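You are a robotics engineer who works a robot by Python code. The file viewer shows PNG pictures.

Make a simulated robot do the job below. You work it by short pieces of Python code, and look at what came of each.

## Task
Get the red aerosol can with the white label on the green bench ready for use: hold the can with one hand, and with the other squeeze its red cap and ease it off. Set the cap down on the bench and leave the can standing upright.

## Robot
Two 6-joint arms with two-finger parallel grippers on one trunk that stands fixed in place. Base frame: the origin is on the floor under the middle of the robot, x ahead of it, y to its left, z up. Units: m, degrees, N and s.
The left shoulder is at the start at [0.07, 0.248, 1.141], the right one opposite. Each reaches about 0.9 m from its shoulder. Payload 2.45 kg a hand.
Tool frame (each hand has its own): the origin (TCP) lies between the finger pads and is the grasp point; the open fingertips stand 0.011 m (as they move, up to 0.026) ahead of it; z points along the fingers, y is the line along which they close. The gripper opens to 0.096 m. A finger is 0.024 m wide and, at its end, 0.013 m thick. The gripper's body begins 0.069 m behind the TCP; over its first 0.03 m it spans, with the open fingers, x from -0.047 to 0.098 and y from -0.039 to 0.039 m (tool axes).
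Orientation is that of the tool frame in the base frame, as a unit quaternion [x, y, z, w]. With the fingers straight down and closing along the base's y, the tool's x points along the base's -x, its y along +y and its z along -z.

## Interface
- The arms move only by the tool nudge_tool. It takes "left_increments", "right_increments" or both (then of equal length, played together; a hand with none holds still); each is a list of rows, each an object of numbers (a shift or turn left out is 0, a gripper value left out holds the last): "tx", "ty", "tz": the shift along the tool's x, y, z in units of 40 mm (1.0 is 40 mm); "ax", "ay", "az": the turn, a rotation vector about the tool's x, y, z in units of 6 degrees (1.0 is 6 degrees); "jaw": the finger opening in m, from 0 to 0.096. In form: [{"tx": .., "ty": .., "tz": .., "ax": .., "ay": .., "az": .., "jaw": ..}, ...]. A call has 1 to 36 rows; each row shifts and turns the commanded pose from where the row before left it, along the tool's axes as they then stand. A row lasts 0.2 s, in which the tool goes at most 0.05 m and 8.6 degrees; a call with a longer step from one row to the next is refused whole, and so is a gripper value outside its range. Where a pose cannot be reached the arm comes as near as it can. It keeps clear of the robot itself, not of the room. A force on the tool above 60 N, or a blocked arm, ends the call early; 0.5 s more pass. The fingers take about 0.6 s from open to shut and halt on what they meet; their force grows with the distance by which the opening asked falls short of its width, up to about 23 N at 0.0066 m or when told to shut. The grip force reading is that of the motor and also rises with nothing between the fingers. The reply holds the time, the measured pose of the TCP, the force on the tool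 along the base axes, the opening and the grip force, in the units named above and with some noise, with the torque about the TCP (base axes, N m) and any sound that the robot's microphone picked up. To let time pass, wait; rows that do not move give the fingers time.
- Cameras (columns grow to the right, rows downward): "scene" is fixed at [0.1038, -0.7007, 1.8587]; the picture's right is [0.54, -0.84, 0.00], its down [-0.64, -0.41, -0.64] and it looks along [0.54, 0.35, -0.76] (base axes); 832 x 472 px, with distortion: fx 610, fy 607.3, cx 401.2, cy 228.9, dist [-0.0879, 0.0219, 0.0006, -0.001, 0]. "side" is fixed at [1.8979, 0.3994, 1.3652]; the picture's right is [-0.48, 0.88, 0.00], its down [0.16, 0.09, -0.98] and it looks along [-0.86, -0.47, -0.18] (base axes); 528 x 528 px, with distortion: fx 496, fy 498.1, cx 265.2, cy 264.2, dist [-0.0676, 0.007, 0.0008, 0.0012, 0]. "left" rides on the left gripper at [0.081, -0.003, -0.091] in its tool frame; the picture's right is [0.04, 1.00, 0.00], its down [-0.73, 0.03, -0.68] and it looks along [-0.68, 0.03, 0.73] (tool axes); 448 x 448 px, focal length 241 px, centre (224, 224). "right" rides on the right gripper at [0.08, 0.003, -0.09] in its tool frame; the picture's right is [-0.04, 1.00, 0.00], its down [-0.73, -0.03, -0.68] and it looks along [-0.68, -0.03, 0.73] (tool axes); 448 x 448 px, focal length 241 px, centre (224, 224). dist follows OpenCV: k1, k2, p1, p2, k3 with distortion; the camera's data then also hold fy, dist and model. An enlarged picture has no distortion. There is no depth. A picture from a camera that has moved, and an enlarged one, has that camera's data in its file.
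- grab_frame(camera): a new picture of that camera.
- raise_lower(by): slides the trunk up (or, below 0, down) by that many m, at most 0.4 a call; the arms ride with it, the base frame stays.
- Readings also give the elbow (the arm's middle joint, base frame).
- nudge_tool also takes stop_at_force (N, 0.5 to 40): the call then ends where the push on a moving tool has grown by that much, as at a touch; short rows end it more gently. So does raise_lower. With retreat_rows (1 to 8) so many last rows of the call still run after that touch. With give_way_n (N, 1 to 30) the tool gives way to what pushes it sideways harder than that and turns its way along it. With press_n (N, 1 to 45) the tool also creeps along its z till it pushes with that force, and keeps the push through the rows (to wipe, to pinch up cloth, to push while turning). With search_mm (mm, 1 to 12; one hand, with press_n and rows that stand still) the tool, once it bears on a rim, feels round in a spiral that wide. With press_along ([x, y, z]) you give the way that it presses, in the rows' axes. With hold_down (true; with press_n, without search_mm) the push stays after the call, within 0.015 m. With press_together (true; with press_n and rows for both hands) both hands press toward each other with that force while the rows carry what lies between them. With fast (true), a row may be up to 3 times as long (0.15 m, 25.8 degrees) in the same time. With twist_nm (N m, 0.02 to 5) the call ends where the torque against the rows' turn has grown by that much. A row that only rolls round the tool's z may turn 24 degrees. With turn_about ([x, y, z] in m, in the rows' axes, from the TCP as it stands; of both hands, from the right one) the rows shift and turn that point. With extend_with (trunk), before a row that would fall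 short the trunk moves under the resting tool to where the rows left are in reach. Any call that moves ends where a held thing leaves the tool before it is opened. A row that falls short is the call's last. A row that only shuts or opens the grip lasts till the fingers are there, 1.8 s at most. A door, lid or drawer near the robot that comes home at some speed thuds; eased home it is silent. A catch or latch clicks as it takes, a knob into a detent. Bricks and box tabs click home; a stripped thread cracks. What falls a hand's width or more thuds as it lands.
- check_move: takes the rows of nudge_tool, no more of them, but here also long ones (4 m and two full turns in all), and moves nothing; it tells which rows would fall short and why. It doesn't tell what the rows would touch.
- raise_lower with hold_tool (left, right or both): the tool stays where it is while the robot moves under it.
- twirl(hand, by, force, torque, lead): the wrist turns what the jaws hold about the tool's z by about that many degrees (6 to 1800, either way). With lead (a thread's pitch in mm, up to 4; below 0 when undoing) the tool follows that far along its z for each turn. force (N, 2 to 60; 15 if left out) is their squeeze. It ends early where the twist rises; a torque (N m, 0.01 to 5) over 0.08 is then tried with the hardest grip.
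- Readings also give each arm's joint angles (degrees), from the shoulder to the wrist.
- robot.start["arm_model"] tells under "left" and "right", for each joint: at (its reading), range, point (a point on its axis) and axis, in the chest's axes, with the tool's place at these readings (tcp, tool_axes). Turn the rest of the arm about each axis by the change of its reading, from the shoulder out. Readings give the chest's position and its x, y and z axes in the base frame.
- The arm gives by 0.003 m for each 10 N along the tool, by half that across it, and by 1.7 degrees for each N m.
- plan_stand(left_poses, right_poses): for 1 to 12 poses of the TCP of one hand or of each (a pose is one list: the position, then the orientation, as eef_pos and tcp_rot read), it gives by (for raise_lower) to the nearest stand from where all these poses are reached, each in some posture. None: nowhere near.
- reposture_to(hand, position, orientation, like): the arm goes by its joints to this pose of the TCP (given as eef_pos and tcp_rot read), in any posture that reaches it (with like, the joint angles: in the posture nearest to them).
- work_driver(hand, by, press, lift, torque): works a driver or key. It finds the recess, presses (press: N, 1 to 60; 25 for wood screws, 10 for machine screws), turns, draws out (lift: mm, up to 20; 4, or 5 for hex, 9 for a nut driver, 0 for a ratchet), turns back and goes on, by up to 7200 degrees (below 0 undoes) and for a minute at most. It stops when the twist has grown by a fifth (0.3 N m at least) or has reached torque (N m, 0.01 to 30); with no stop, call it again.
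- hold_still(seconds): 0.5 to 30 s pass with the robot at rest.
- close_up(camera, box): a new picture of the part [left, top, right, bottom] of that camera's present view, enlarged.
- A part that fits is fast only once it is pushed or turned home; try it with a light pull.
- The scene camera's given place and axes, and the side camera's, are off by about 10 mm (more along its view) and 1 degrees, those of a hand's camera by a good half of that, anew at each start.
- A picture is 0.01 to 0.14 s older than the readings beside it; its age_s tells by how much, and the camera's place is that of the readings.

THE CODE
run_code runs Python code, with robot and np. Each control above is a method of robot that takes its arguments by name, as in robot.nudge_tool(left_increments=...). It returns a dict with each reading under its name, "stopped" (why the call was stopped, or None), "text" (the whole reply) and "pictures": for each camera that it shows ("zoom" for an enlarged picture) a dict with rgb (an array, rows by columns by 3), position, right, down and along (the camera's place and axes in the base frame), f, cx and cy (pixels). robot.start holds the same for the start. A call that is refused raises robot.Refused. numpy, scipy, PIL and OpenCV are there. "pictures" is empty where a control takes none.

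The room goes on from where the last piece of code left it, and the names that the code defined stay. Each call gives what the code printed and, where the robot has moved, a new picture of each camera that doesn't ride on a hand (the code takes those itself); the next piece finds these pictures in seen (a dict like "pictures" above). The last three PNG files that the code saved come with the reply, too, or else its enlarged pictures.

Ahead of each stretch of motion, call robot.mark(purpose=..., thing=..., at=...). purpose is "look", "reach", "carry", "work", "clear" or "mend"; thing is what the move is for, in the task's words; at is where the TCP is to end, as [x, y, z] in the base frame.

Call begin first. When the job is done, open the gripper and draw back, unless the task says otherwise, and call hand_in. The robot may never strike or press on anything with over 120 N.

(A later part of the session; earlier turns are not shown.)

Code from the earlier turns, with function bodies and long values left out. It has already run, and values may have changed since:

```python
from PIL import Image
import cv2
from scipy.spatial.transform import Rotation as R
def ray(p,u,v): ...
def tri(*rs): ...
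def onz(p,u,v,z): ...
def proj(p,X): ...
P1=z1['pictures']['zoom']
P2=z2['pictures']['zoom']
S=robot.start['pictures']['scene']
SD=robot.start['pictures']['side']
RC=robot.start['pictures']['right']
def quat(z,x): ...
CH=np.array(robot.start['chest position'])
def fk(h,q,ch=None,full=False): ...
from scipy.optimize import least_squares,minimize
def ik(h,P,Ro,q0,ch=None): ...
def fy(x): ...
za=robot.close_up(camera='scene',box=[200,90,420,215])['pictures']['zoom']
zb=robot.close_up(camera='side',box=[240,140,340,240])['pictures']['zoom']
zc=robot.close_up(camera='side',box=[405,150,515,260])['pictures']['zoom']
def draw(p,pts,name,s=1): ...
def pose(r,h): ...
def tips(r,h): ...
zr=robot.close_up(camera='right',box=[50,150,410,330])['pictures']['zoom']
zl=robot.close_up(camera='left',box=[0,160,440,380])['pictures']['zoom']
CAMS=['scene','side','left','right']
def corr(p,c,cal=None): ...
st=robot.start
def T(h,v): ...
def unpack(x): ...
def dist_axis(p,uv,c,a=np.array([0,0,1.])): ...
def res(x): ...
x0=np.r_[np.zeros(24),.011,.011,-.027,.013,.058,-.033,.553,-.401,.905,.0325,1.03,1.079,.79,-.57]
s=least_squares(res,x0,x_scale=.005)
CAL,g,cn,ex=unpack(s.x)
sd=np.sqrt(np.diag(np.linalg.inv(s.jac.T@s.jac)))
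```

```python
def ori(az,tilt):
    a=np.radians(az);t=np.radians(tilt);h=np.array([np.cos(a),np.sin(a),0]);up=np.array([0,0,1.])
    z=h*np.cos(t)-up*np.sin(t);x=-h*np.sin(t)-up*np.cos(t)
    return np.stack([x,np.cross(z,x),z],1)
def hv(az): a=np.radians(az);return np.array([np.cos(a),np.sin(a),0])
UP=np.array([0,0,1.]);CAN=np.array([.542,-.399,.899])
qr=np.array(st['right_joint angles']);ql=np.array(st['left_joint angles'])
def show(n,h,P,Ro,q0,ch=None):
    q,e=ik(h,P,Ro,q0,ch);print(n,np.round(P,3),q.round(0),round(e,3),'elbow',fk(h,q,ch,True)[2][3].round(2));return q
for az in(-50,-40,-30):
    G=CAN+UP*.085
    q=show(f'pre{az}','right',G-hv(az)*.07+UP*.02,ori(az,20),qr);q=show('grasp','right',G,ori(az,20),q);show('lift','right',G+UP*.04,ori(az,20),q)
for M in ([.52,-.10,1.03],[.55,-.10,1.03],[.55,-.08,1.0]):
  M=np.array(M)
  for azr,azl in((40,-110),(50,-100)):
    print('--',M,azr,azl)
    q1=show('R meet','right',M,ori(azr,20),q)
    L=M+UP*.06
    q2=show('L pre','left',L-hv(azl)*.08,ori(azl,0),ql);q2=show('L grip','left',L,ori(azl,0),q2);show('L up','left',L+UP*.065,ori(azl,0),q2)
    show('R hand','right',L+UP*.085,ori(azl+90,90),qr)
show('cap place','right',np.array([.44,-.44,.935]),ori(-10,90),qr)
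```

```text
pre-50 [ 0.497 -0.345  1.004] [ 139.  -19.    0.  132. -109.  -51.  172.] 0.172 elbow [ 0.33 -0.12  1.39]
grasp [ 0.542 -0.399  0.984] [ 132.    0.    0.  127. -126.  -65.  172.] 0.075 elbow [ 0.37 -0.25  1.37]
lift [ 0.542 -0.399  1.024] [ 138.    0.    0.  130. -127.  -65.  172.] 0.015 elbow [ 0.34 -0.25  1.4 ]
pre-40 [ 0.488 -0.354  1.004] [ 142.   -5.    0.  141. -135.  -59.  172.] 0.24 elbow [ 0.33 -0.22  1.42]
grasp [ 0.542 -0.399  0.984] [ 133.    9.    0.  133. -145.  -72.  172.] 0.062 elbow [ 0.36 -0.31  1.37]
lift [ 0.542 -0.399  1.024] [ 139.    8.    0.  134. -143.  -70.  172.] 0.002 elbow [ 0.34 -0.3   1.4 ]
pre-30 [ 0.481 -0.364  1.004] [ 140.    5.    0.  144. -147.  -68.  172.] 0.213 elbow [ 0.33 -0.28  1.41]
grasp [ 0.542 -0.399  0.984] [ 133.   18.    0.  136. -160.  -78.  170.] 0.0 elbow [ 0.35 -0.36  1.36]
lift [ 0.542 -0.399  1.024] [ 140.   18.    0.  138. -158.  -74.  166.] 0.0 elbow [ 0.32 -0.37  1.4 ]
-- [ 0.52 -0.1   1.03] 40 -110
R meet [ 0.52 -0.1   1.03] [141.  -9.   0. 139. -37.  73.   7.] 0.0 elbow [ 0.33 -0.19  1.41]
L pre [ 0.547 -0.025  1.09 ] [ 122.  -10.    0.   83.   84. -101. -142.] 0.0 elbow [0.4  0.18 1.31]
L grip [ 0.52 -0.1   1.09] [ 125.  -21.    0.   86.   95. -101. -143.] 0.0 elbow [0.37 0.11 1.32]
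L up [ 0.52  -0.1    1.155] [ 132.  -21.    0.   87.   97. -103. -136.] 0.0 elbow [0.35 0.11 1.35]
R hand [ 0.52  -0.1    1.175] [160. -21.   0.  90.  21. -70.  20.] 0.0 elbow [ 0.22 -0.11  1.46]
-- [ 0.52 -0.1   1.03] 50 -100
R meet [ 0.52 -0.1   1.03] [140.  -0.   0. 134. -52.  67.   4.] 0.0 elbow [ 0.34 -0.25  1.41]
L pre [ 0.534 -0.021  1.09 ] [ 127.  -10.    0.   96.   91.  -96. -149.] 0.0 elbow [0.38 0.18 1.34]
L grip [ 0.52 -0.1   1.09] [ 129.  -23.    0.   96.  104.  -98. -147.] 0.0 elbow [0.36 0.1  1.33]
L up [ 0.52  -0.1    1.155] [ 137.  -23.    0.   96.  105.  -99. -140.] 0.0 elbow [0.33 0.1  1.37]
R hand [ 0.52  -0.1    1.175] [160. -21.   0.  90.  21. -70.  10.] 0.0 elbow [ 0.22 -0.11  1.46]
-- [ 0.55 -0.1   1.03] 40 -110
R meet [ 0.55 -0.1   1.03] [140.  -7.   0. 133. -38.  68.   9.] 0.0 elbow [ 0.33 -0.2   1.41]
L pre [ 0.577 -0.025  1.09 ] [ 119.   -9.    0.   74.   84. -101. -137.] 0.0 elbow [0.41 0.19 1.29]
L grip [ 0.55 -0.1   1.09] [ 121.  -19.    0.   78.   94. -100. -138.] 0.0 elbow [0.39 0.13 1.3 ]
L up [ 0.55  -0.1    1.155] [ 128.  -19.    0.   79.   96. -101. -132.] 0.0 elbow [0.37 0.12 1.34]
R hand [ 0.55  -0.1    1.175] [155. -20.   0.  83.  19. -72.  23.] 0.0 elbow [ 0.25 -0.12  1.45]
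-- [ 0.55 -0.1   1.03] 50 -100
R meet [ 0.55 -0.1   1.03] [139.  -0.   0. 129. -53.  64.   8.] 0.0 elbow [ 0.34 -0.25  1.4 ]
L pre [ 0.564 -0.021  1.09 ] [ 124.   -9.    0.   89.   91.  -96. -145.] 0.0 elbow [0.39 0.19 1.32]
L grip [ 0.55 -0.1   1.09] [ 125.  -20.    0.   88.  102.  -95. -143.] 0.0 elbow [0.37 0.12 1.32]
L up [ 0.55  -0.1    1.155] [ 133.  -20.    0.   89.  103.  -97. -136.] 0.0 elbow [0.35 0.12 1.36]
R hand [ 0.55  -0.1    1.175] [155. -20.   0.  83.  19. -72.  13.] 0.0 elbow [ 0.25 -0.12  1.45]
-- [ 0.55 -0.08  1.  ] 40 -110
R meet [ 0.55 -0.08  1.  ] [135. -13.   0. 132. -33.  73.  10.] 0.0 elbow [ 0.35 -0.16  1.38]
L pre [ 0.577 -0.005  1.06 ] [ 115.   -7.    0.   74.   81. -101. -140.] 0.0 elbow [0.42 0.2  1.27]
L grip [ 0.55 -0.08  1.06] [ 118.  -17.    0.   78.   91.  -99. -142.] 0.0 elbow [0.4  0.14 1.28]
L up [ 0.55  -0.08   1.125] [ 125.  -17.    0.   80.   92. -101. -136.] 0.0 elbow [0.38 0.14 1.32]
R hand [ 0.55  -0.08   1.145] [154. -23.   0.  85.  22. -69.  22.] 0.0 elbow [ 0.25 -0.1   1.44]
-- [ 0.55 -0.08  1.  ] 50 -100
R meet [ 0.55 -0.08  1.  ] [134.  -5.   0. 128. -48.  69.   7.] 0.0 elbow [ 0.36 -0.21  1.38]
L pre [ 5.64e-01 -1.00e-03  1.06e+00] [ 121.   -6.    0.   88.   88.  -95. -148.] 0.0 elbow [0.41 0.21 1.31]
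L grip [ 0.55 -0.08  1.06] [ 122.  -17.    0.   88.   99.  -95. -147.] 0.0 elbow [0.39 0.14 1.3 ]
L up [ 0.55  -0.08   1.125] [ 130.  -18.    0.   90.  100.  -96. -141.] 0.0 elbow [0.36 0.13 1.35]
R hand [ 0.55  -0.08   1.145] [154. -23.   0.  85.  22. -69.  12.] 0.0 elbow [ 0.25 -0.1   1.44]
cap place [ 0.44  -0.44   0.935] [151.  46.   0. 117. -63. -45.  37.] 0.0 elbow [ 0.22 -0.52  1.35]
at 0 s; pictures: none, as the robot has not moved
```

```python
seed=[135,10,0,130,30,70,0]
for dz in(0,.1):
  ch=CH+UP*dz
  for az in(-55,-45,-30,-15,0):
    G=CAN+UP*.085
    print('dz',dz,'az',az)
    q=show('  pre','right',G-hv(az)*.06+UP*.02,ori(az,20),seed,ch);q=show('  grasp','right',G,ori(az,20),q,ch);show('  lift','right',G+UP*.04,ori(az,20),q,ch)
```

```text
dz 0 az -55
  pre [ 0.508 -0.35   1.004] [136. -18.   0. 133.  66.  57.   3.] 0.0 elbow [ 0.34 -0.13  1.38]
  grasp [ 0.542 -0.399  0.984] [131.  -2.   0. 126.  58.  66.  -3.] 0.0 elbow [ 0.37 -0.23  1.36]
  lift [ 0.542 -0.399  1.024] [137.  -2.   0. 127.  60.  63.  -8.] 0.0 elbow [ 0.35 -0.23  1.4 ]
dz 0 az -45
  pre [ 0.5   -0.357  1.004] [136. -11.   0. 140.  49.  67.   9.] 0.0 elbow [ 0.35 -0.18  1.38]
  grasp [ 0.542 -0.399  0.984] [131.   4.   0. 131.  43.  71.  -2.] 0.0 elbow [ 0.37 -0.27  1.37]
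  lift [ 0.542 -0.399  1.024] [138.   4.   0. 132.  45.  68.  -7.] 0.0 elbow [ 0.34 -0.27  1.4 ]
dz 0 az -30
  pre [ 0.49  -0.369  1.004] [136.   4.   0. 144.  32.  78.   1.] 0.115 elbow [ 0.35 -0.27  1.39]
  grasp [ 0.542 -0.399  0.984] [133.  18.   0. 136.  20.  78. -10.] 0.0 elbow [ 0.35 -0.36  1.36]
  lift [ 0.542 -0.399  1.024] [140.  19.   0. 138.  22.  74. -14.] 0.0 elbow [ 0.32 -0.37  1.4 ]
dz 0 az -15
  pre [ 0.484 -0.383  1.004] [150.  55.   0. 144.   0.  63. -49.] 0.243 elbow [ 0.2  -0.56  1.31]
  grasp [ 0.542 -0.399  0.984] [136.  36.   0. 137.  -2.  74. -27.] 0.0 elbow [ 0.3  -0.47  1.34]
  lift [ 0.542 -0.399  1.024] [145.  38.   0. 139.   2.  69. -32.] 0.0 elbow [ 0.27 -0.48  1.36]
dz 0 az 0
  pre [ 0.482 -0.399  1.004] [164.  90.   0. 144.   6.  56. -94.] 0.111 elbow [ 0.1  -0.62  1.13]
  grasp [ 0.542 -0.399  0.984] [ 170.  106.    0.  133.   13.   39. -115.] 0.167 elbow [ 0.08 -0.61  1.04]
  lift [ 0.542 -0.399  1.024] [ 170.   91.    0.  134.   14.   39. -101.] 0.154 elbow [ 0.1  -0.62  1.13]
dz 0.1 az -55
  pre [ 0.508 -0.35   1.004] [118. -15.   0. 126.  64.  67.  12.] 0.0 elbow [ 0.4  -0.15  1.38]
  grasp [ 0.542 -0.399  0.984] [114.  -2.   0. 119.  55.  72.   5.] 0.0 elbow [ 0.42 -0.24  1.37]
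  lift [ 0.542 -0.399  1.024] [121.  -2.   0. 122.  56.  70.   2.] 0.0 elbow [ 0.41 -0.23  1.41]
dz 0.1 az -45
  pre [ 0.5   -0.357  1.004] [117.  -9.   0. 133.  48.  77.  16.] 0.0 elbow [ 0.41 -0.19  1.38]
  grasp [ 0.542 -0.399  0.984] [114.   3.   0. 124.  41.  78.   5.] 0.0 elbow [ 0.42 -0.27  1.37]
  lift [ 0.542 -0.399  1.024] [121.   3.   0. 127.  41.  76.   3.] 0.0 elbow [ 0.41 -0.27  1.41]
dz 0.1 az -30
  pre [ 0.49  -0.369  1.004] [115.   8.   0. 139.  22.  94.   6.] 0.0 elbow [ 0.42 -0.3   1.37]
  grasp [ 0.542 -0.399  0.984] [114.  15.   0. 128.  18.  86.  -1.] 0.0 elbow [ 0.41 -0.34  1.36]
  lift [ 0.542 -0.399  1.024] [121.  16.   0. 132.  18.  83.  -5.] 0.0 elbow [ 0.39 -0.35  1.4 ]
dz 0.1 az -15
  pre [ 0.484 -0.383  1.004] [117.  33.   0. 141.  -9.  95. -20.] 0.0 elbow [ 0.36 -0.46  1.35]
  grasp [ 0.542 -0.399  0.984] [116.  30.   0. 129.  -7.  84. -15.] 0.0 elbow [ 0.38 -0.43  1.35]
  lift [ 0.542 -0.399  1.024] [124.  33.   0. 133.  -6.  81. -20.] 0.0 elbow [ 0.35 -0.45  1.39]
dz 0.1 az 0
  pre [ 0.482 -0.399  1.004] [127.  64.   0. 137. -32.  67. -46.] 0.0 elbow [ 0.22 -0.59  1.32]
  grasp [ 0.542 -0.399  0.984] [119.  45.   0. 127. -29.  71. -27.] 0.0 elbow [ 0.32 -0.51  1.34]
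  lift [ 0.542 -0.399  1.024] [128.  50.   0. 131. -26.  65. -33.] 0.0 elbow [ 0.28 -0.54  1.37]
at 0 s; pictures: none, as the robot has not moved
```

```python
def grip_pts(w):
    ky=w/2+.0127;kz=-.071+np.sqrt(.052**2-(ky-.024)**2);pts=[]
    for s in(-1,1):
        for x in(-.012,0,.012):
            for z in np.linspace(kz,kz+.045,6):
                for y in(w/2,w/2+.014): pts.append((x,s*y,z))
            for t in np.linspace(0,1,6):
                for o in(-.008,.009): pts.append((x,s*(.024+(ky-.024)*t+o),-.071+(kz+.071)*t))
    for z in(-.069,-.085,-.1,-.12):
        for x in np.linspace(-.03,.03,5):
            for y in np.linspace(-.039,.039,5): pts.append((x,y,z))
        for y in(-.017,0,.017):
            pts.append((-.047,y,min(z,-.072)))
    for x,z in((.098,-.075),(.07,-.075),(.108,-.1),(.085,-.118),(.05,-.12)):
        for y in(-.016,0,.016): pts.append((x,y,z))
    for z in(-.15,-.18,-.206,-.235):
        for a in np.linspace(0,2*np.pi,12,endpoint=False): pts.append((.05*np.cos(a),.05*np.sin(a),z))
    return np.array(pts)
def cyl_d(X,c,r,h):
    dr=np.linalg.norm(X[:,:2]-c[:2],axis=1)-r;dz=np.maximum(X[:,2]-c[2]-h,c[2]-X[:,2])
    return np.where((dr<0)&(dz<0),np.maximum(dr,dz),np.hypot(np.maximum(dr,0),np.maximum(dz,0))).min()
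def bench_d(X):
    dy=X[:,1]+.343;dz=X[:,2]-.9
    return np.where((dy<0)&(dz<0),np.maximum(dy,dz),np.hypot(np.maximum(dy,0),np.maximum(dz,0))).min()
def W(P,Ro,w): return P+grip_pts(w)@Ro.T
def rows(p0,poses,jaws=None):
    out=[];P,Ro=p0
    for i,(P2_,R2) in enumerate(poses):
        t=Ro.T@(P2_-P)/.04;a=np.degrees(R.from_matrix(Ro.T@R2).as_rotvec())/6
        d=dict(zip(('tx','ty','tz','ax','ay','az'),map(lambda v:round(float(v),5),np.r_[t,a])))
        if jaws is not None and jaws[i] is not None: d['jaw']=round(float(jaws[i]),4)
        out.append(d);P,Ro=P2_,R2
    return out
def stepmax(rw): return round(max(np.linalg.norm([r['tx'],r['ty'],r['tz']])*.04 for r in rw),4),round(max(np.linalg.norm([r['ax'],r['ay'],r['az']])*6 for r in rw),2)
def ease(n,a=.25):
    t=(np.arange(n)+.5)/n;v=np.minimum(1,np.minimum(t,1-t)/a);v=np.sin(v*np.pi/2);return np.cumsum(v)/v.sum()
def rep(r):
    for k in r:
        if k not in('pictures','text','chest axes'): print(k,r[k])
G=CAN+UP*.085-hv(-45)*.003;RG=ori(-45,20)
PRE=G-hv(-45)*.06+UP*.015
qpre=show('pre','right',PRE,RG,seed)
def jpath(h,p0,q0,p1,q1,n,ch=None,shape=None):
    a=fk(h,q0,ch);b=fk(h,q1,ch);out=[];qs=[]
    d0=p0[0]-a[0];d1=p1[0]-b[0];r0=R.from_matrix(p0[1]@a[1].T).as_rotvec();r1=R.from_matrix(p1[1]@b[1].T).as_rotvec()
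    for s in ease(n):
        q=q0+(q1-q0)*(s if shape is None else shape(s));P,Ro=fk(h,q,ch);qs.append(q)
        out.append((P+d0*(1-s)+d1*s,R.from_rotvec(r0*(1-s)+r1*s).as_matrix()@Ro))
    return out,qs
def shp(s):
    u=np.clip((s-.4)/.6,0,1);u=u*u*(3-2*u)*.5+.5*u
    return np.array([s,s,s,s,u,s,u])
path,qs=jpath('right',pose(st,'right'),qr,(PRE,RG),qpre,18,shape=shp)
for (P,Ro),q in zip(path,qs):
    X=W(P,Ro,.096);print(P.round(3),q.round(0),round(cyl_d(X,CAN,.032,.176),3),round(bench_d(X),3))
rw=rows(pose(st,'right'),path);print(stepmax(rw))
print(robot.check_move(right_increments=rw)['text'])
```

```text
pre [ 0.497 -0.354  0.999] [135. -12.   0. 140.  49.  67.  10.] 0.0 elbow [ 0.35 -0.17  1.38]
[ 0.566 -0.248  1.184] [155.  -0.   0.  85.   0. -69.   0.] 0.114 0.275
[ 0.574 -0.246  1.168] [155.  -1.   0.  87.   0. -65.   0.] 0.102 0.26
[ 0.584 -0.244  1.145] [154.  -1.   0.  90.   0. -57.   0.] 0.089 0.237
[ 0.595 -0.241  1.119] [152.  -2.   0.  93.   0. -49.   0.] 0.08 0.211
[ 0.604 -0.238  1.092] [151.  -3.   0.  97.   0. -39.   0.] 0.08 0.186
[ 0.61  -0.236  1.068] [149.  -3.   0. 101.   0. -30.   0.] 0.078 0.163
[ 0.614 -0.233  1.046] [148.  -4.   0. 105.   0. -21.   0.] 0.077 0.143
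[ 0.615 -0.23   1.027] [147.  -5.   0. 108.   2. -11.   0.] 0.08 0.125
[ 0.614 -0.227  1.01 ] [145.  -6.   0. 112.   6.  -2.   1.] 0.079 0.109
[ 0.611 -0.231  0.996] [144.  -7.   0. 116.  12.   7.   2.] 0.075 0.094
[ 0.604 -0.241  0.985] [143.  -7.   0. 120.  18.  17.   4.] 0.065 0.078
[ 0.593 -0.259  0.977] [141.  -8.   0. 123.  25.  26.   5.] 0.048 0.063
[ 0.577 -0.281  0.974] [140.  -9.   0. 127.  32.  35.   6.] 0.027 0.052
[ 0.555 -0.306  0.975] [138. -10.   0. 131.  38.  45.   8.] 0.003 0.053
[ 0.533 -0.329  0.981] [137. -10.   0. 134.  43.  54.   9.] 0.006 0.061
[ 0.513 -0.344  0.989] [136. -11.   0. 137.  47.  61.   9.] 0.02 0.071
[ 0.501 -0.352  0.996] [135. -11.   0. 139.  49.  65.  10.] 0.032 0.063
[ 0.497 -0.354  0.999] [135. -12.   0. 140.  49.  67.  10.] 0.036 0.06
(np.float64(0.0326), np.float64(9.04))
every row is in reach
at 0 s; pictures: scene, side
```

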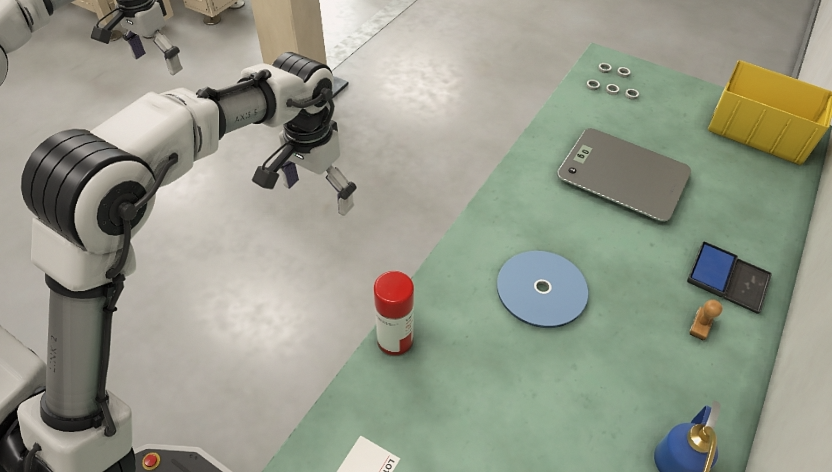

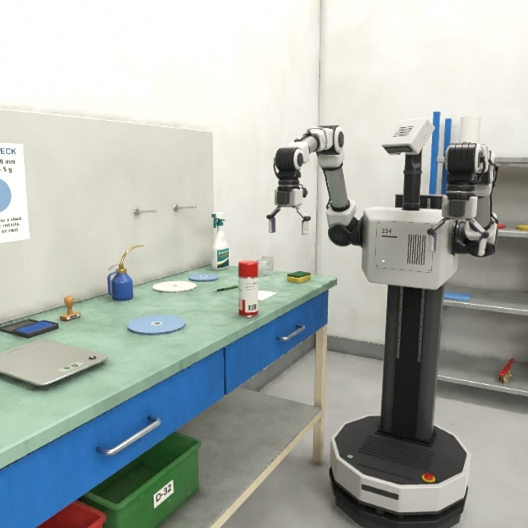

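```python
AZ=-50
G=CAN+UP*.085-hv(AZ)*.003;RG=ori(AZ,20)
PRE=G-hv(AZ)*.06+UP*.015
qpre=show('pre','right',PRE,RG,seed)
def shp(s):
    u=np.clip((s-.4)/.6,0,1);u=u*u*(3-2*u)*.5+.5*u
    e=1-(1-s)**1.8
    return np.array([s,1-(1-s)**1.5,s,e,u,s,u])
path,qs=jpath('right',pose(st,'right'),qr,(PRE,RG),qpre,18,shape=shp)
for (P,Ro),q in zip(path,qs):
    X=W(P,Ro,.096);print(P.round(3),q.round(0),round(cyl_d(X,CAN,.032,.176),3),round(bench_d(X),3))
rw=rows(pose(st,'right'),path);print(stepmax(rw))
print(robot.check_move(right_increments=rw)['text'])
```

```text
pre [ 0.502 -0.351  0.999] [135. -16.   0. 136.  58.  61.   8.] 0.0 elbow [ 0.35 -0.15  1.38]
code11:8: RuntimeWarning: invalid value encountered in scalar power
  e=1-(1-s)**1.8
code11:9: RuntimeWarning: invalid value encountered in scalar power
  return np.array([s,1-(1-s)**1.5,s,e,u,s,u])
[ 0.564 -0.247  1.181] [155.  -0.   0.  86.   0. -69.   0.] 0.112 0.273
[ 0.564 -0.244  1.159] [155.  -1.   0.  89.   0. -65.   0.] 0.096 0.252
[ 0.563 -0.24   1.128] [154.  -2.   0.  93.   0. -58.   0.] 0.078 0.222
[ 0.56  -0.237  1.091] [152.  -4.   0.  99.   0. -49.   0.] 0.068 0.188
[ 0.555 -0.234  1.057] [151.  -5.   0. 104.   0. -41.   0.] 0.068 0.157
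[ 0.549 -0.232  1.027] [150.  -6.   0. 109.   0. -32.   0.] 0.068 0.129
[ 0.543 -0.231  1.001] [148.  -8.   0. 113.   0. -23.   0.] 0.07 0.107
[ 0.537 -0.228  0.98 ] [147.  -9.   0. 118.   2. -14.   0.] 0.074 0.09
[ 0.533 -0.226  0.963] [145. -10.   0. 121.   7.  -5.   1.] 0.076 0.077
[ 0.53  -0.229  0.951] [144. -11.   0. 125.  14.   4.   2.] 0.074 0.066
[ 0.528 -0.24   0.944] [143. -12.   0. 128.  21.  13.   3.] 0.065 0.055
[ 0.525 -0.257  0.943] [141. -13.   0. 131.  29.  22.   4.] 0.051 0.042
[ 0.521 -0.28   0.948] [140. -14.   0. 133.  37.  31.   5.] 0.039 0.034
[ 0.515 -0.304  0.957] [139. -15.   0. 134.  45.  40.   6.] 0.033 0.042
[ 0.508 -0.326  0.971] [137. -15.   0. 136.  51.  49.   7.] 0.031 0.056
[ 0.503 -0.341  0.985] [136. -16.   0. 136.  55.  55.   8.] 0.034 0.07
[ 0.502 -0.349  0.995] [136. -16.   0. 136.  57.  60.   8.] 0.036 0.072
[nan nan nan] [135.  nan   0.  nan  58.  61.   8.] nan nan
numpy/linalg/_linalg.py:2431: RuntimeWarning: invalid value encountered in det
  r = _umath_linalg.det(a, signature=signature)
Traceback (most recent call last):
  File "code11", line 13, in <module>
    rw=rows(pose(st,'right'),path);print(stepmax(rw))
  File "code10", line 30, in rows
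    t=Ro.T@(P2_-P)/.04;a=np.degrees(R.from_matrix(Ro.T@R2).as_rotvec())/6
                                    ~~~~~~~~~~~~~^^^^^^^^^
numpy.linalg.LinAlgError: SVD did not converge
at 0 s; pictures: none, as the robot has not moved
```

```python
_ease=ease
def ease(n,a=.25): return np.clip(_ease(n,a),0,1)
def shp(s):
    u=np.clip((s-.35)/.65,0,1);u=u*u*(3-2*u)*.5+.5*u
    e=1-(1-s)**1.5
    return np.array([s**2.6,1-(1-s)**1.3,s,e,u,s,u])
path,qs=jpath('right',pose(st,'right'),qr,(PRE,RG),qpre,20,shape=shp)
for (P,Ro),q in zip(path,qs):
    X=W(P,Ro,.096);print(P.round(3),q.round(0),round(cyl_d(X,CAN,.032,.176),3),round(bench_d(X),3))
rw=rows(pose(st,'right'),path);print(stepmax(rw))
print(robot.check_move(right_increments=rw)['text'])
```

```text
[ 0.564 -0.247  1.185] [156.  -0.   0.  85.   0. -70.   0.] 0.115 0.276
[ 0.567 -0.245  1.174] [156.  -1.   0.  87.   0. -66.   0.] 0.107 0.266
[ 0.57  -0.242  1.158] [156.  -2.   0.  91.   0. -60.   0.] 0.097 0.25
[ 0.573 -0.239  1.138] [155.  -3.   0.  95.   0. -53.   0.] 0.086 0.232
[ 0.576 -0.236  1.118] [155.  -4.   0.  99.   0. -45.   0.] 0.079 0.213
[ 0.577 -0.233  1.099] [155.  -5.   0. 103.   0. -37.   0.] 0.076 0.196
[ 0.578 -0.231  1.081] [155.  -6.   0. 107.   0. -29.   0.] 0.077 0.18
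[ 0.578 -0.227  1.064] [154.  -7.   0. 111.   1. -21.   0.] 0.077 0.165
[ 0.577 -0.223  1.049] [153.  -8.   0. 115.   5. -13.   1.] 0.077 0.15
[ 0.576 -0.222  1.036] [152.  -9.   0. 118.  11.  -5.   2.] 0.079 0.136
[ 0.574 -0.226  1.024] [151. -10.   0. 121.  16.   3.   2.] 0.074 0.122
[ 0.571 -0.236  1.014] [150. -11.   0. 124.  23.  11.   3.] 0.067 0.108
[ 0.564 -0.252  1.006] [148. -12.   0. 127.  30.  20.   4.] 0.053 0.094
[ 0.555 -0.271  1.   ] [146. -13.   0. 130.  36.  28.   5.] 0.034 0.082
[ 0.543 -0.293  0.996] [144. -14.   0. 132.  43.  36.   6.] 0.02 0.075
[ 0.529 -0.315  0.994] [142. -15.   0. 134.  48.  44.   7.] 0.019 0.075
[ 0.516 -0.332  0.995] [139. -15.   0. 135.  53.  51.   8.] 0.023 0.077
[ 0.507 -0.343  0.997] [137. -16.   0. 136.  56.  57.   8.] 0.031 0.08
[ 0.503 -0.349  0.998] [136. -16.   0. 136.  57.  60.   8.] 0.035 0.072
[ 0.502 -0.351  0.999] [135. -16.   0. 136.  58.  61.   8.] 0.036 0.07
(np.float64(0.0257), np.float64(8.32))
every row is in reach
at 0 s; pictures: scene, side
```

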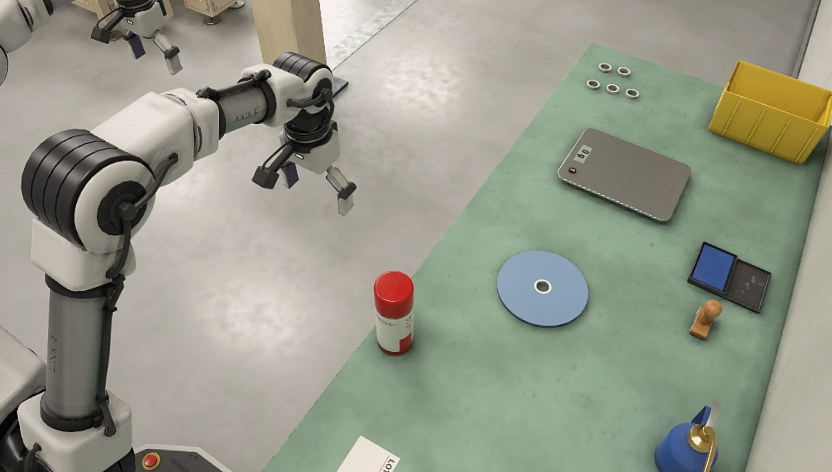

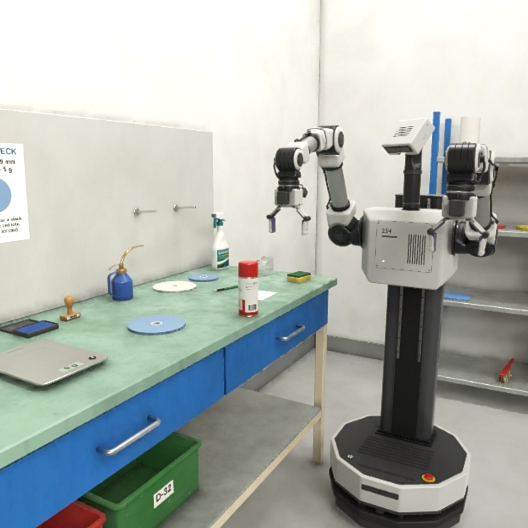

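```python
def shp(s):
    u=np.clip((s-.35)/.65,0,1);u=u*u*(3-2*u)*.5+.5*u
    e=1-(1-s)**1.65
    return np.array([s**1.8,1-(1-s)**1.4,s,e,u,s,u])
path,qs=jpath('right',pose(st,'right'),qr,(PRE,RG),qpre,20,shape=shp)
cl=min(cyl_d(W(P,Ro,.096),CAN,.032,.176) for P,Ro in path);cb=min(bench_d(W(P,Ro,.096)) for P,Ro in path)
rw=rows(pose(st,'right'),path);ck=robot.check_move(right_increments=rw)['text'];print(cl,cb,stepmax(rw),ck)
assert cl>.024 and cb>.04 and 'every row is in reach' in ck
robot.mark(purpose='reach',thing='red aerosol can',at=G.tolist())
r=robot.nudge_tool(right_increments=rw);rep(r)
print(PRE,np.degrees(R.from_matrix(pose(r,'right')[1]@RG.T).as_rotvec()))
def canpts(c,Rc=np.eye(3),hs=(0,.13,.176),rad=.032,n=24):
    return [c+Rc@np.array([rad*np.cos(a),rad*np.sin(a),h]) for h in hs for a in np.linspace(0,2*np.pi,n,endpoint=False)]
def frame(c): return robot.grab_frame(camera=c)['pictures'][c]
pr=frame('right');draw(corr(pr,'right'),canpts(np.array([.542,-.3992,.8975])),'a.png',2)
```

```text
0.025494054528463435 0.056530508586431605 (np.float64(0.0252), np.float64(8.51)) every row is in reach
stopped None
time 5.2
left_eef_pos [0.6801, 0.249, 1.188]
left_tcp_rot [0.0, 1.0, 0.0, 0.0]
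left_wrist_force [0.8, -0.2, -0.4]
left_moment [0.02, 0.01, 0.0]
left_width 0.0959
left_grasp_force 0.0
left_joint angles [133.8, 0.0, 0.0, 46.0, 0.0, -87.7, 0.0]
left_elbow [0.3614, 0.2482, 1.3788]
right_eef_pos [0.5026, -0.351, 1.0]
right_tcp_rot [0.346, 0.741, -0.241, 0.522]
right_wrist_force [0.5, -0.8, 0.2]
right_moment [-0.01, -0.03, -0.04]
right_width 0.0959
right_grasp_force 0.1
right_joint angles [135.6, -15.8, 0.0, 137.3, 57.1, 62.2, 9.4]
right_elbow [0.3432, -0.1446, 1.3758]
right joints allow a turn about the tool's z of [160.0, -180.0]
trunk travel left (down, up) [-0.625, 0.215]
chest position [0.004, -0.0003, 1.1405]
[ 0.50150438 -0.3507392   0.999     ] [-0.01661975 -0.31821355  0.10410289]
at 5 s; pictures: scene, side, a.png
```

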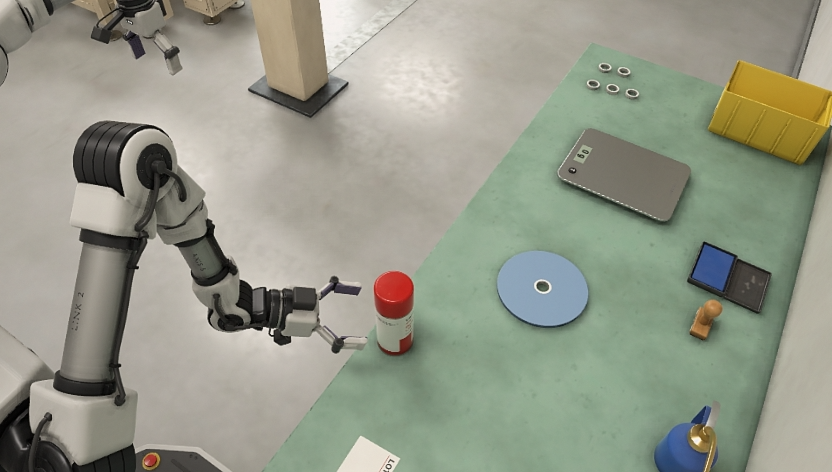

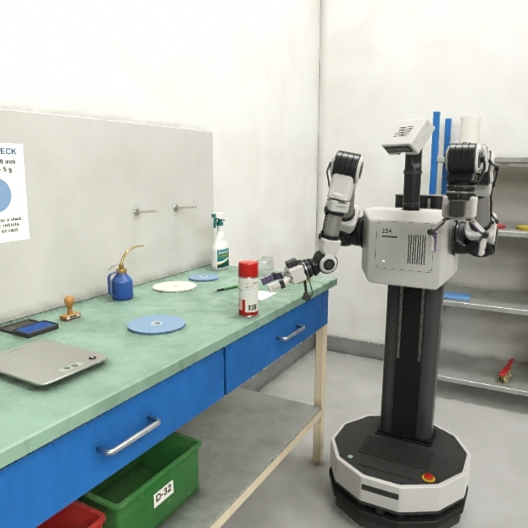

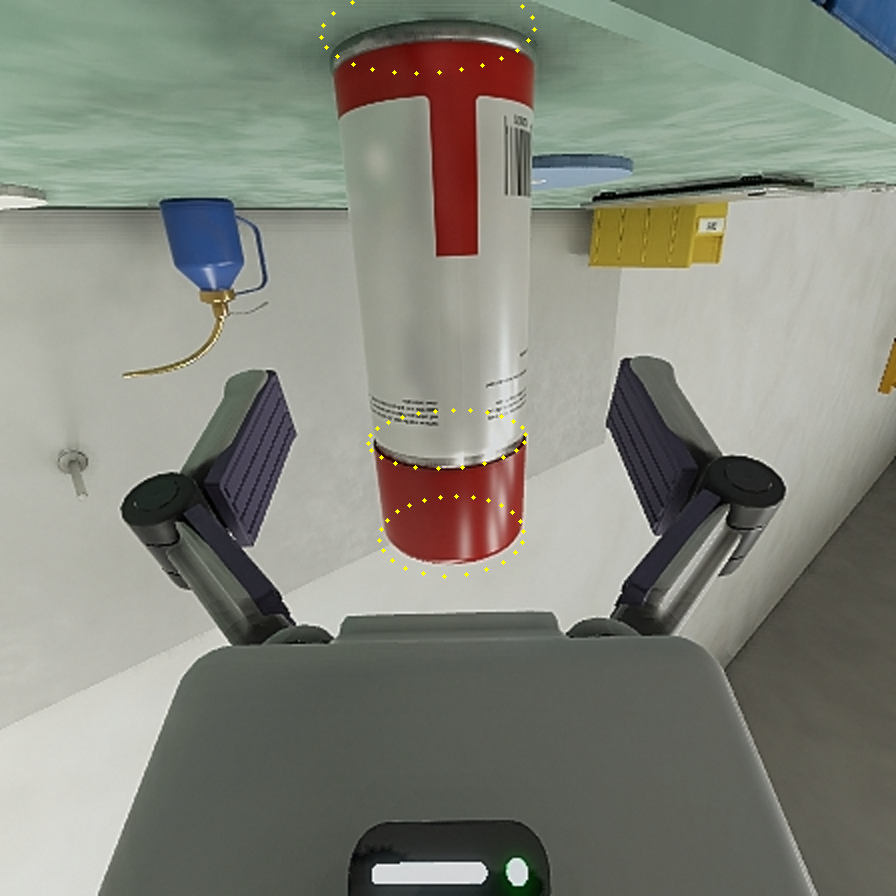

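```python
pr1=pr;r1=r
zs=robot.close_up(camera='scene',box=[270,255,450,365])['pictures']['zoom']
zd=robot.close_up(camera='side',box=[225,245,325,325])['pictures']['zoom']
def res2(x):
    out=list(res(x));cal,g,cn,ex=unpack(x);cx,cy,z0,rad,zc_,ztop=cn;C=np.array([cx,cy,0])
    pc=corr(pr1,'right',cal)
    for uv in [(337,100),(351,220),(366,360),(378,480),(384,530),(534,90),(531,230),(527,370),(524,480),(522,530)]:
        out.append((dist_axis(pc,np.array(uv)/2,C)-rad)/.0005)
    for L,z,rr in(([(400,461),(450,468),(500,460)],zc_,rad),([(435,19),(380,27),(490,26)],z0,rad-.001),([(452,563)],ztop-.0012,rad-.0015)):
        cp=proj(pc,[C+[rr*np.cos(a),rr*np.sin(a),z] for a in np.radians(130)+np.linspace(-1.2,1.2,200)])*2
        o=np.argsort(cp[:,0])
        for u,v in L: out.append((np.interp(u,cp[o,0],cp[o,1])-v)/1.5)
    return np.array(out)
s=least_squares(res2,s.x,x_scale=.005)
CAL,g,cn,ex=unpack(s.x)
for c in CAMS: print(c,(CAL[c][:3]*1000).round(1),np.degrees(CAL[c][3:]).round(2))
print(g.round(4),cn.round(4));print(s.fun[-17:].round(1),(s.fun**2).sum())
def gp(r,h):
    P,Ro=pose(r,h);return [P+Ro@np.array([x,y*g[4],g[5]]) for x in(-g[3],g[3]) for y in(-1,1)]+tips(r,h)[:4]
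cp=canpts(cn[:3],hs=(0,cn[4]-cn[2],cn[5]-cn[2]),rad=cn[3])
draw(corr(zs,'scene'),cp+gp(r,'right'),'a.png');draw(corr(zd,'side'),cp+gp(r,'right'),'b.png',1.5)
```

```text
scene [ -1.4   3.7 -18.4] [-0.12 -0.05  0.39]
side [ 9.9 -1.7  3.7] [-0.1  -0.04 -0.1 ]
left [3.9 0.9 5. ] [ 0.42 -0.08 -0.24]
right [ -1.3   6.8 -12.6] [-0.42  0.61  0.06]
[ 0.011   0.0069 -0.0358  0.011   0.0608 -0.0382] [ 0.5437 -0.3995  0.9036  0.0319  1.032   1.0779]
[-0.3 -0.9 -0.9 -0.1 -0.6 -0.6 -0.2 -0.4 -0.5 -1.1  1.  -0.2 -0.8  0.4
  0.3 -1.6  2.3] 162.85642024437536
at 5 s; pictures: a.png, b.png
```

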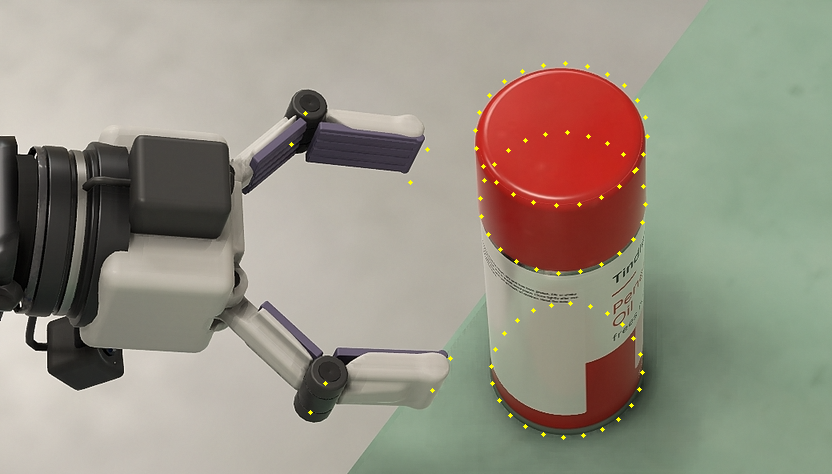

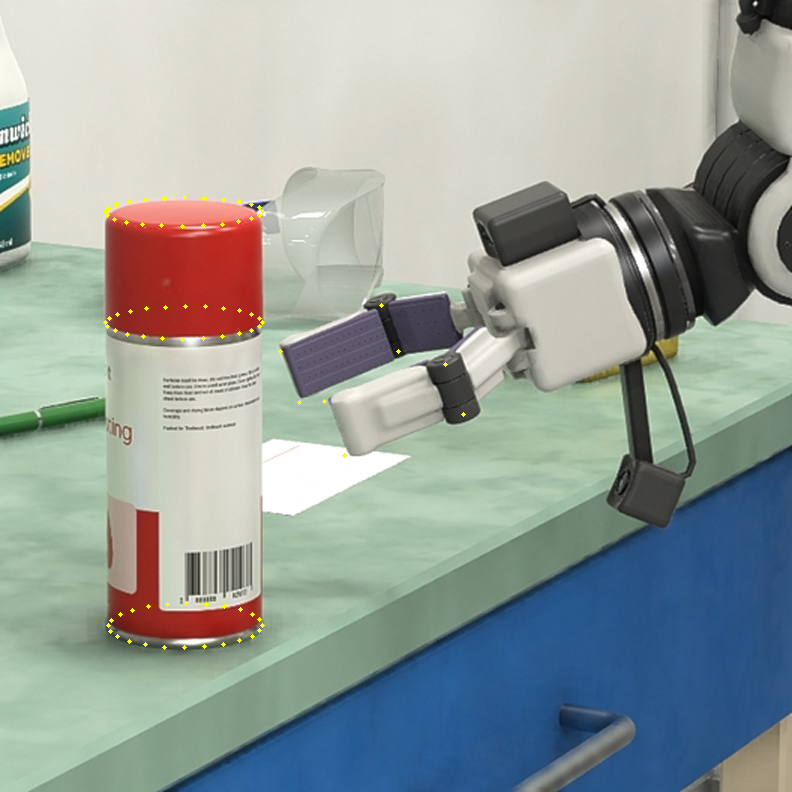

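```python
def res3(x):
    out=list(res(x));out[-2]*=.2;out+=list(res2(x)[-17:]);cal,g,cn,ex=unpack(x);a,zt,zb_,kx,ky,kz=g;w=.048
    P,Ro=pose(r1,'right')
    def pt(p,c,v,uv,s,sig): out.extend((proj(corr(p,c,cal),P+Ro@np.array(v))[0]*s-np.array(uv))/sig)
    pt(zs,'scene',(-kx,ky,kz),(308,103),1,2);pt(zs,'scene',(-kx,-ky,kz),(327,371),1,2)
    pt(zd,'side',(-kx,ky,kz),(452,359),1.5,2);pt(zd,'side',(-kx,-ky,kz),(381,301),1.5,2)
    pt(zd,'side',(-a,-w,zt),(283,349),1.5,3);pt(zd,'side',(a,-w,zt),(302,397),1.5,3)
    return np.array(out)
s=least_squares(res3,s.x,x_scale=.005)
CAL,g,cn,ex=unpack(s.x)
for c in CAMS: print(c,(CAL[c][:3]*1000).round(1),np.degrees(CAL[c][3:]).round(2))
print(g.round(4),cn.round(4));print(s.fun[-29:].round(1),(s.fun**2).sum())
CAN=cn[:3].copy()
G=CAN+UP*.083-hv(AZ)*.001
print(G,RG.T@(G-pose(r1,'right')[0]))
X=W(G,RG,.096);print(cyl_d(X,CAN,.032,.176),X[:,2].min()-CAN[2])
```

```text
scene [  0.4   4.3 -22. ] [-0.1  -0.16  0.23]
side [ 5.1 -3.7  2. ] [-0.18  0.13 -0.07]
left [3.9 0.6 4.8] [ 0.34 -0.09 -0.24]
right [ -1.3   6.6 -12.7] [-0.43  0.58  0.05]
[ 0.0111  0.0071 -0.0356  0.0119  0.0604 -0.0386] [ 0.5436 -0.3997  0.9033  0.032   1.0317  1.0776]
[-0.7 -1.4 -1.4 -0.6 -1.1 -0.4  0.  -0.2 -0.3 -0.9  1.  -0.3 -1.   0.3
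  0.  -1.7  2.1 -1.   3.4 -1.1  2.7 -3.1  1.   0.2  0.2  2.1 -0.1  1.5
 -0.5] 203.2004981353685
[ 0.54292889 -0.39897136  0.98627371] [-8.53628871e-03  5.83265246e-05  6.35862362e-02]
0.01600552141429662 0.015715211287688713
at 5 s; pictures: none, as the robot has not moved
```

```python
from scipy.spatial.transform import Slerp
def line(p0,p1,n,a=.4):
    sl=Slerp([0,1],R.from_matrix([p0[1],p1[1]]))
    return [(p0[0]+(p1[0]-p0[0])*s,sl(s).as_matrix()) for s in ease(n,a)]
p0=pose(r1,'right')
path=line(p0,(G,RG),6);path+= [path[-1]]*2
rw=rows(p0,path,[.096,.096,.096,.092,.086,.08,.07,0.0])
r=robot.nudge_tool(right_increments=rw);rep(r);r2=r
pr=frame('right');draw(corr(pr,'right'),canpts(CAN,hs=(0,.1284,.174)),'a.png',2)
zd=robot.close_up(camera='side',box=[215,245,315,325])['pictures']['zoom'];draw(corr(zd,'side'),canpts(CAN,hs=(0,.1284,.174)),'b.png',1.5)
```

```text
stopped None
time 7.9
left_eef_pos [0.6802, 0.2485, 1.188]
left_tcp_rot [0.0, 1.0, 0.0, 0.0]
left_wrist_force [-0.3, -0.3, -0.5]
left_mean force [-0.2, -0.35, 0.29]
left_moment [-0.02, -0.02, -0.01]
left_width 0.0959
left_grasp_force 0.2
left_joint angles [133.8, 0.0, 0.0, 46.1, 0.0, -87.6, 0.0]
left_elbow [0.3614, 0.2482, 1.3788]
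right_eef_pos [0.5422, -0.4, 0.9866]
right_tcp_rot [0.346, 0.743, -0.243, 0.519]
right_wrist_force [0.6, -0.8, -1.3]
right_mean force [0.42, -0.05, -0.27]
right_moment [-0.03, -0.03, 0.05]
right_width 0.0647
right_grasp_force 22.9
right_joint angles [132.0, 0.5, 0.0, 129.8, 50.4, 68.9, -2.0]
right_elbow [0.3705, -0.2538, 1.3695]
right joints allow a turn about the tool's z of [170.0, -170.0]
trunk travel left (down, up) [-0.625, 0.215]
chest position [0.0043, -0.0008, 1.1405]
at 8 s; pictures: scene, side, a.png, b.png
```

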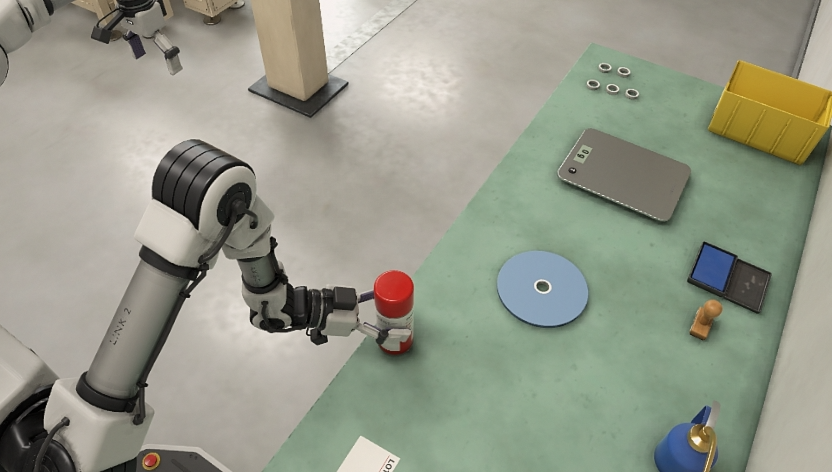

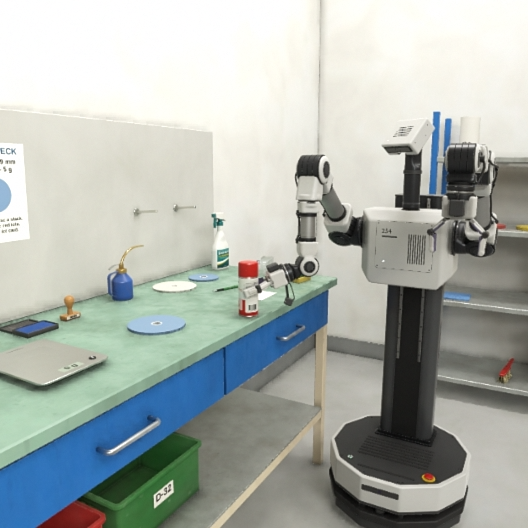

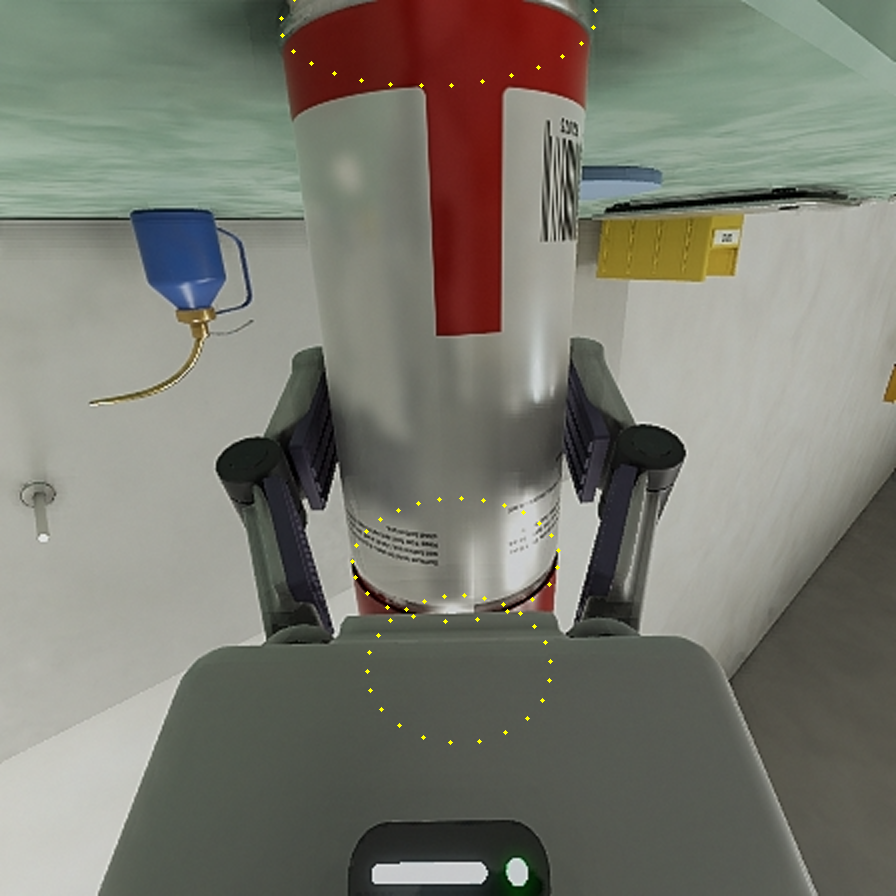

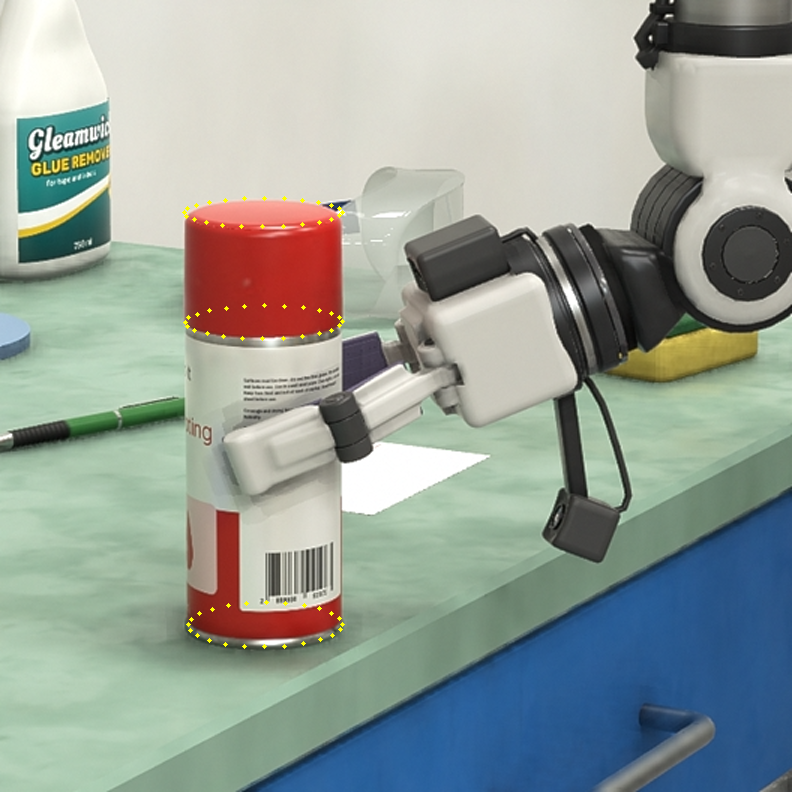

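```python
PG,RGm=pose(r2,'right')
can_t=RGm.T@(CAN-PG);can_R=RGm.T.copy()
def can_of(p): return p[0]+p[1]@can_t,p[1]@can_R
AZR,AZL=50,-103
M=np.array([.55,-.095,1.025]);RM=ori(AZR,20)
def swing(pa,aza,pb,azb,ss,zf):
    out=[]
    wa=pa-hv(aza)*.194;wb=pb-hv(azb)*.194
    for s_,z in zip(ss,zf):
        az=aza+(azb-aza)*s_;P=wa+(wb-wa)*s_+hv(az)*.194;P[2]=pa[2]+(pb[2]-pa[2])*z
        out.append((P,ori(az,20)))
    return out
N=23
ss=np.r_[0,0,ease(N-2,.3)];zf=np.r_[ease(8,.4),np.ones(N-8)]
pathR=swing(PG,AZ,M,AZR,ss,zf)
cb,_=can_of(pathR[-1]);LG=cb+UP*.1435-hv(AZL)*.002;RL=ori(AZL,0)
LPRE=LG-hv(AZL)*.07
ql=np.array(r2['left_joint angles'])
qlp=show('Lpre','left',LPRE,RL,[124,-9,0,89,91,-96,-145]);show('Lg','left',LG,RL,qlp);show('Lup','left',LG+UP*.065,RL,qlp)
pathL,qsl=jpath('left',pose(r2,'left'),ql,(LPRE,RL),qlp,N)
from scipy.spatial import cKDTree
q=np.array(r2['right_joint angles'])
for pR,pL in zip(pathR,pathL):
    q,e=ik('right',*pR,q);XR=W(*pR,.065);XL=W(*pL,.096);c,_=can_of(pR)
    print(pR[0].round(3),q.round(0),round(e,3),pL[0].round(3),round(cKDTree(XR).query(XL)[0].min(),3),round(cyl_d(XL,c,.033,.175),3),round(c[2]-CAN[2],3))
print('at grip',cKDTree(W(M,RM,.065)).query(W(LG,RL,.088))[0].min())
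rwR=rows(pose(r2,'right'),pathR);rwL=rows(pose(r2,'left'),pathL,[.096]*(N-6)+[.09]*6);print(stepmax(rwR),stepmax(rwL))
print(robot.check_move(right_increments=rwR,left_increments=rwL)['text'])
```

```text
Lpre [ 0.566 -0.023  1.085] [ 122.   -9.    0.   85.   89.  -97. -143.] 0.0 elbow [0.4  0.19 1.31]
Lg [ 0.55  -0.092  1.085] [ 124.  -19.    0.   86.   98.  -97. -143.] 0.0 elbow [0.38 0.13 1.31]
Lup [ 0.55  -0.092  1.15 ] [ 131.  -19.    0.   86.  100.  -98. -136.] 0.0 elbow [0.36 0.13 1.35]
[ 0.542 -0.4    0.988] [132.   1.   0. 129.  50.  68.  -3.] 0.0 [0.679 0.246 1.186] 0.458 0.571 0.002
[ 0.542 -0.4    0.993] [133.   1.   0. 129.  51.  68.  -3.] 0.0 [0.676 0.237 1.179] 0.446 0.561 0.006
[ 0.544 -0.398  0.999] [134.   1.   0. 129.  50.  68.  -4.] 0.0 [0.67  0.224 1.169] 0.427 0.543 0.012
[ 0.55  -0.393  1.006] [135.   1.   0. 129.  48.  67.  -5.] 0.0 [0.662 0.207 1.157] 0.406 0.517 0.019
[ 0.559 -0.384  1.013] [136.   1.   0. 130.  45.  66.  -5.] 0.0 [0.653 0.188 1.144] 0.384 0.485 0.026
[ 0.57  -0.372  1.019] [137.   0.   0. 130.  41.  65.  -5.] 0.0 [0.643 0.169 1.133] 0.363 0.451 0.032
[ 0.581 -0.357  1.023] [138.   0.   0. 130.  35.  64.  -5.] 0.0 [0.633 0.149 1.123] 0.343 0.418 0.037
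[ 0.592 -0.339  1.025] [138.   0.   0. 130.  29.  63.  -4.] 0.0 [0.623 0.131 1.115] 0.325 0.386 0.038
[ 0.601 -0.32   1.025] [138.   0.   0. 130.  23.  62.  -3.] 0.0 [0.613 0.113 1.108] 0.307 0.355 0.038
[ 0.607 -0.3    1.025] [138.  -0.   0. 130.  16.  62.  -2.] 0.0 [0.604 0.096 1.102] 0.29 0.327 0.038
[ 0.612 -0.279  1.025] [138.  -0.   0. 129.  10.  62.  -1.] 0.0 [0.596 0.08  1.098] 0.273 0.3 0.038
[ 0.615 -0.258  1.025] [138.  -0.   0. 129.   3.  61.  -0.] 0.0 [0.588 0.065 1.095] 0.257 0.273 0.038
[ 0.615 -0.237  1.025] [138.  -0.   0. 129.  -3.  61.   1.] 0.0 [0.582 0.05  1.093] 0.221 0.237 0.038
[ 0.614 -0.216  1.025] [138.  -1.   0. 129. -10.  62.   2.] 0.0 [0.576 0.037 1.091] 0.184 0.198 0.038
[ 0.61  -0.195  1.025] [138.  -1.   0. 129. -16.  62.   3.] 0.0 [0.571 0.025 1.09 ] 0.147 0.16 0.038
[ 0.604 -0.175  1.025] [138.  -1.   0. 129. -22.  62.   4.] 0.0 [0.568 0.014 1.089] 0.115 0.126 0.038
[ 0.596 -0.156  1.025] [138.  -1.   0. 129. -29.  62.   5.] 0.0 [0.565 0.004 1.089] 0.09 0.096 0.038
[ 0.586 -0.138  1.025] [138.  -1.   0. 129. -35.  63.   6.] 0.0 [ 0.564 -0.005  1.088] 0.071 0.073 0.038
[ 0.576 -0.123  1.025] [138.  -1.   0. 129. -41.  64.   7.] 0.0 [ 0.564 -0.012  1.088] 0.065 0.056 0.038
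[ 0.566 -0.111  1.025] [138.  -1.   0. 129. -46.  64.   8.] 0.0 [ 0.564 -0.017  1.087] 0.067 0.047 0.038
[ 0.557 -0.102  1.025] [138.  -1.   0. 129. -49.  65.   8.] 0.0 [ 0.565 -0.021  1.086] 0.063 0.044 0.038
[ 0.552 -0.097  1.025] [138.  -1.   0. 129. -51.  65.   8.] 0.0 [ 0.565 -0.023  1.085] 0.054 0.044 0.038
[ 0.55  -0.095  1.025] [138.  -1.   0. 129. -52.  65.   8.] 0.0 [ 0.566 -0.023  1.085] 0.052 0.045 0.038
at grip 0.02016381938971782
(np.float64(0.0212), np.float64(6.08)) (np.float64(0.0249), np.float64(8.87))
every row is in reach
at 8 s; pictures: scene, side
```

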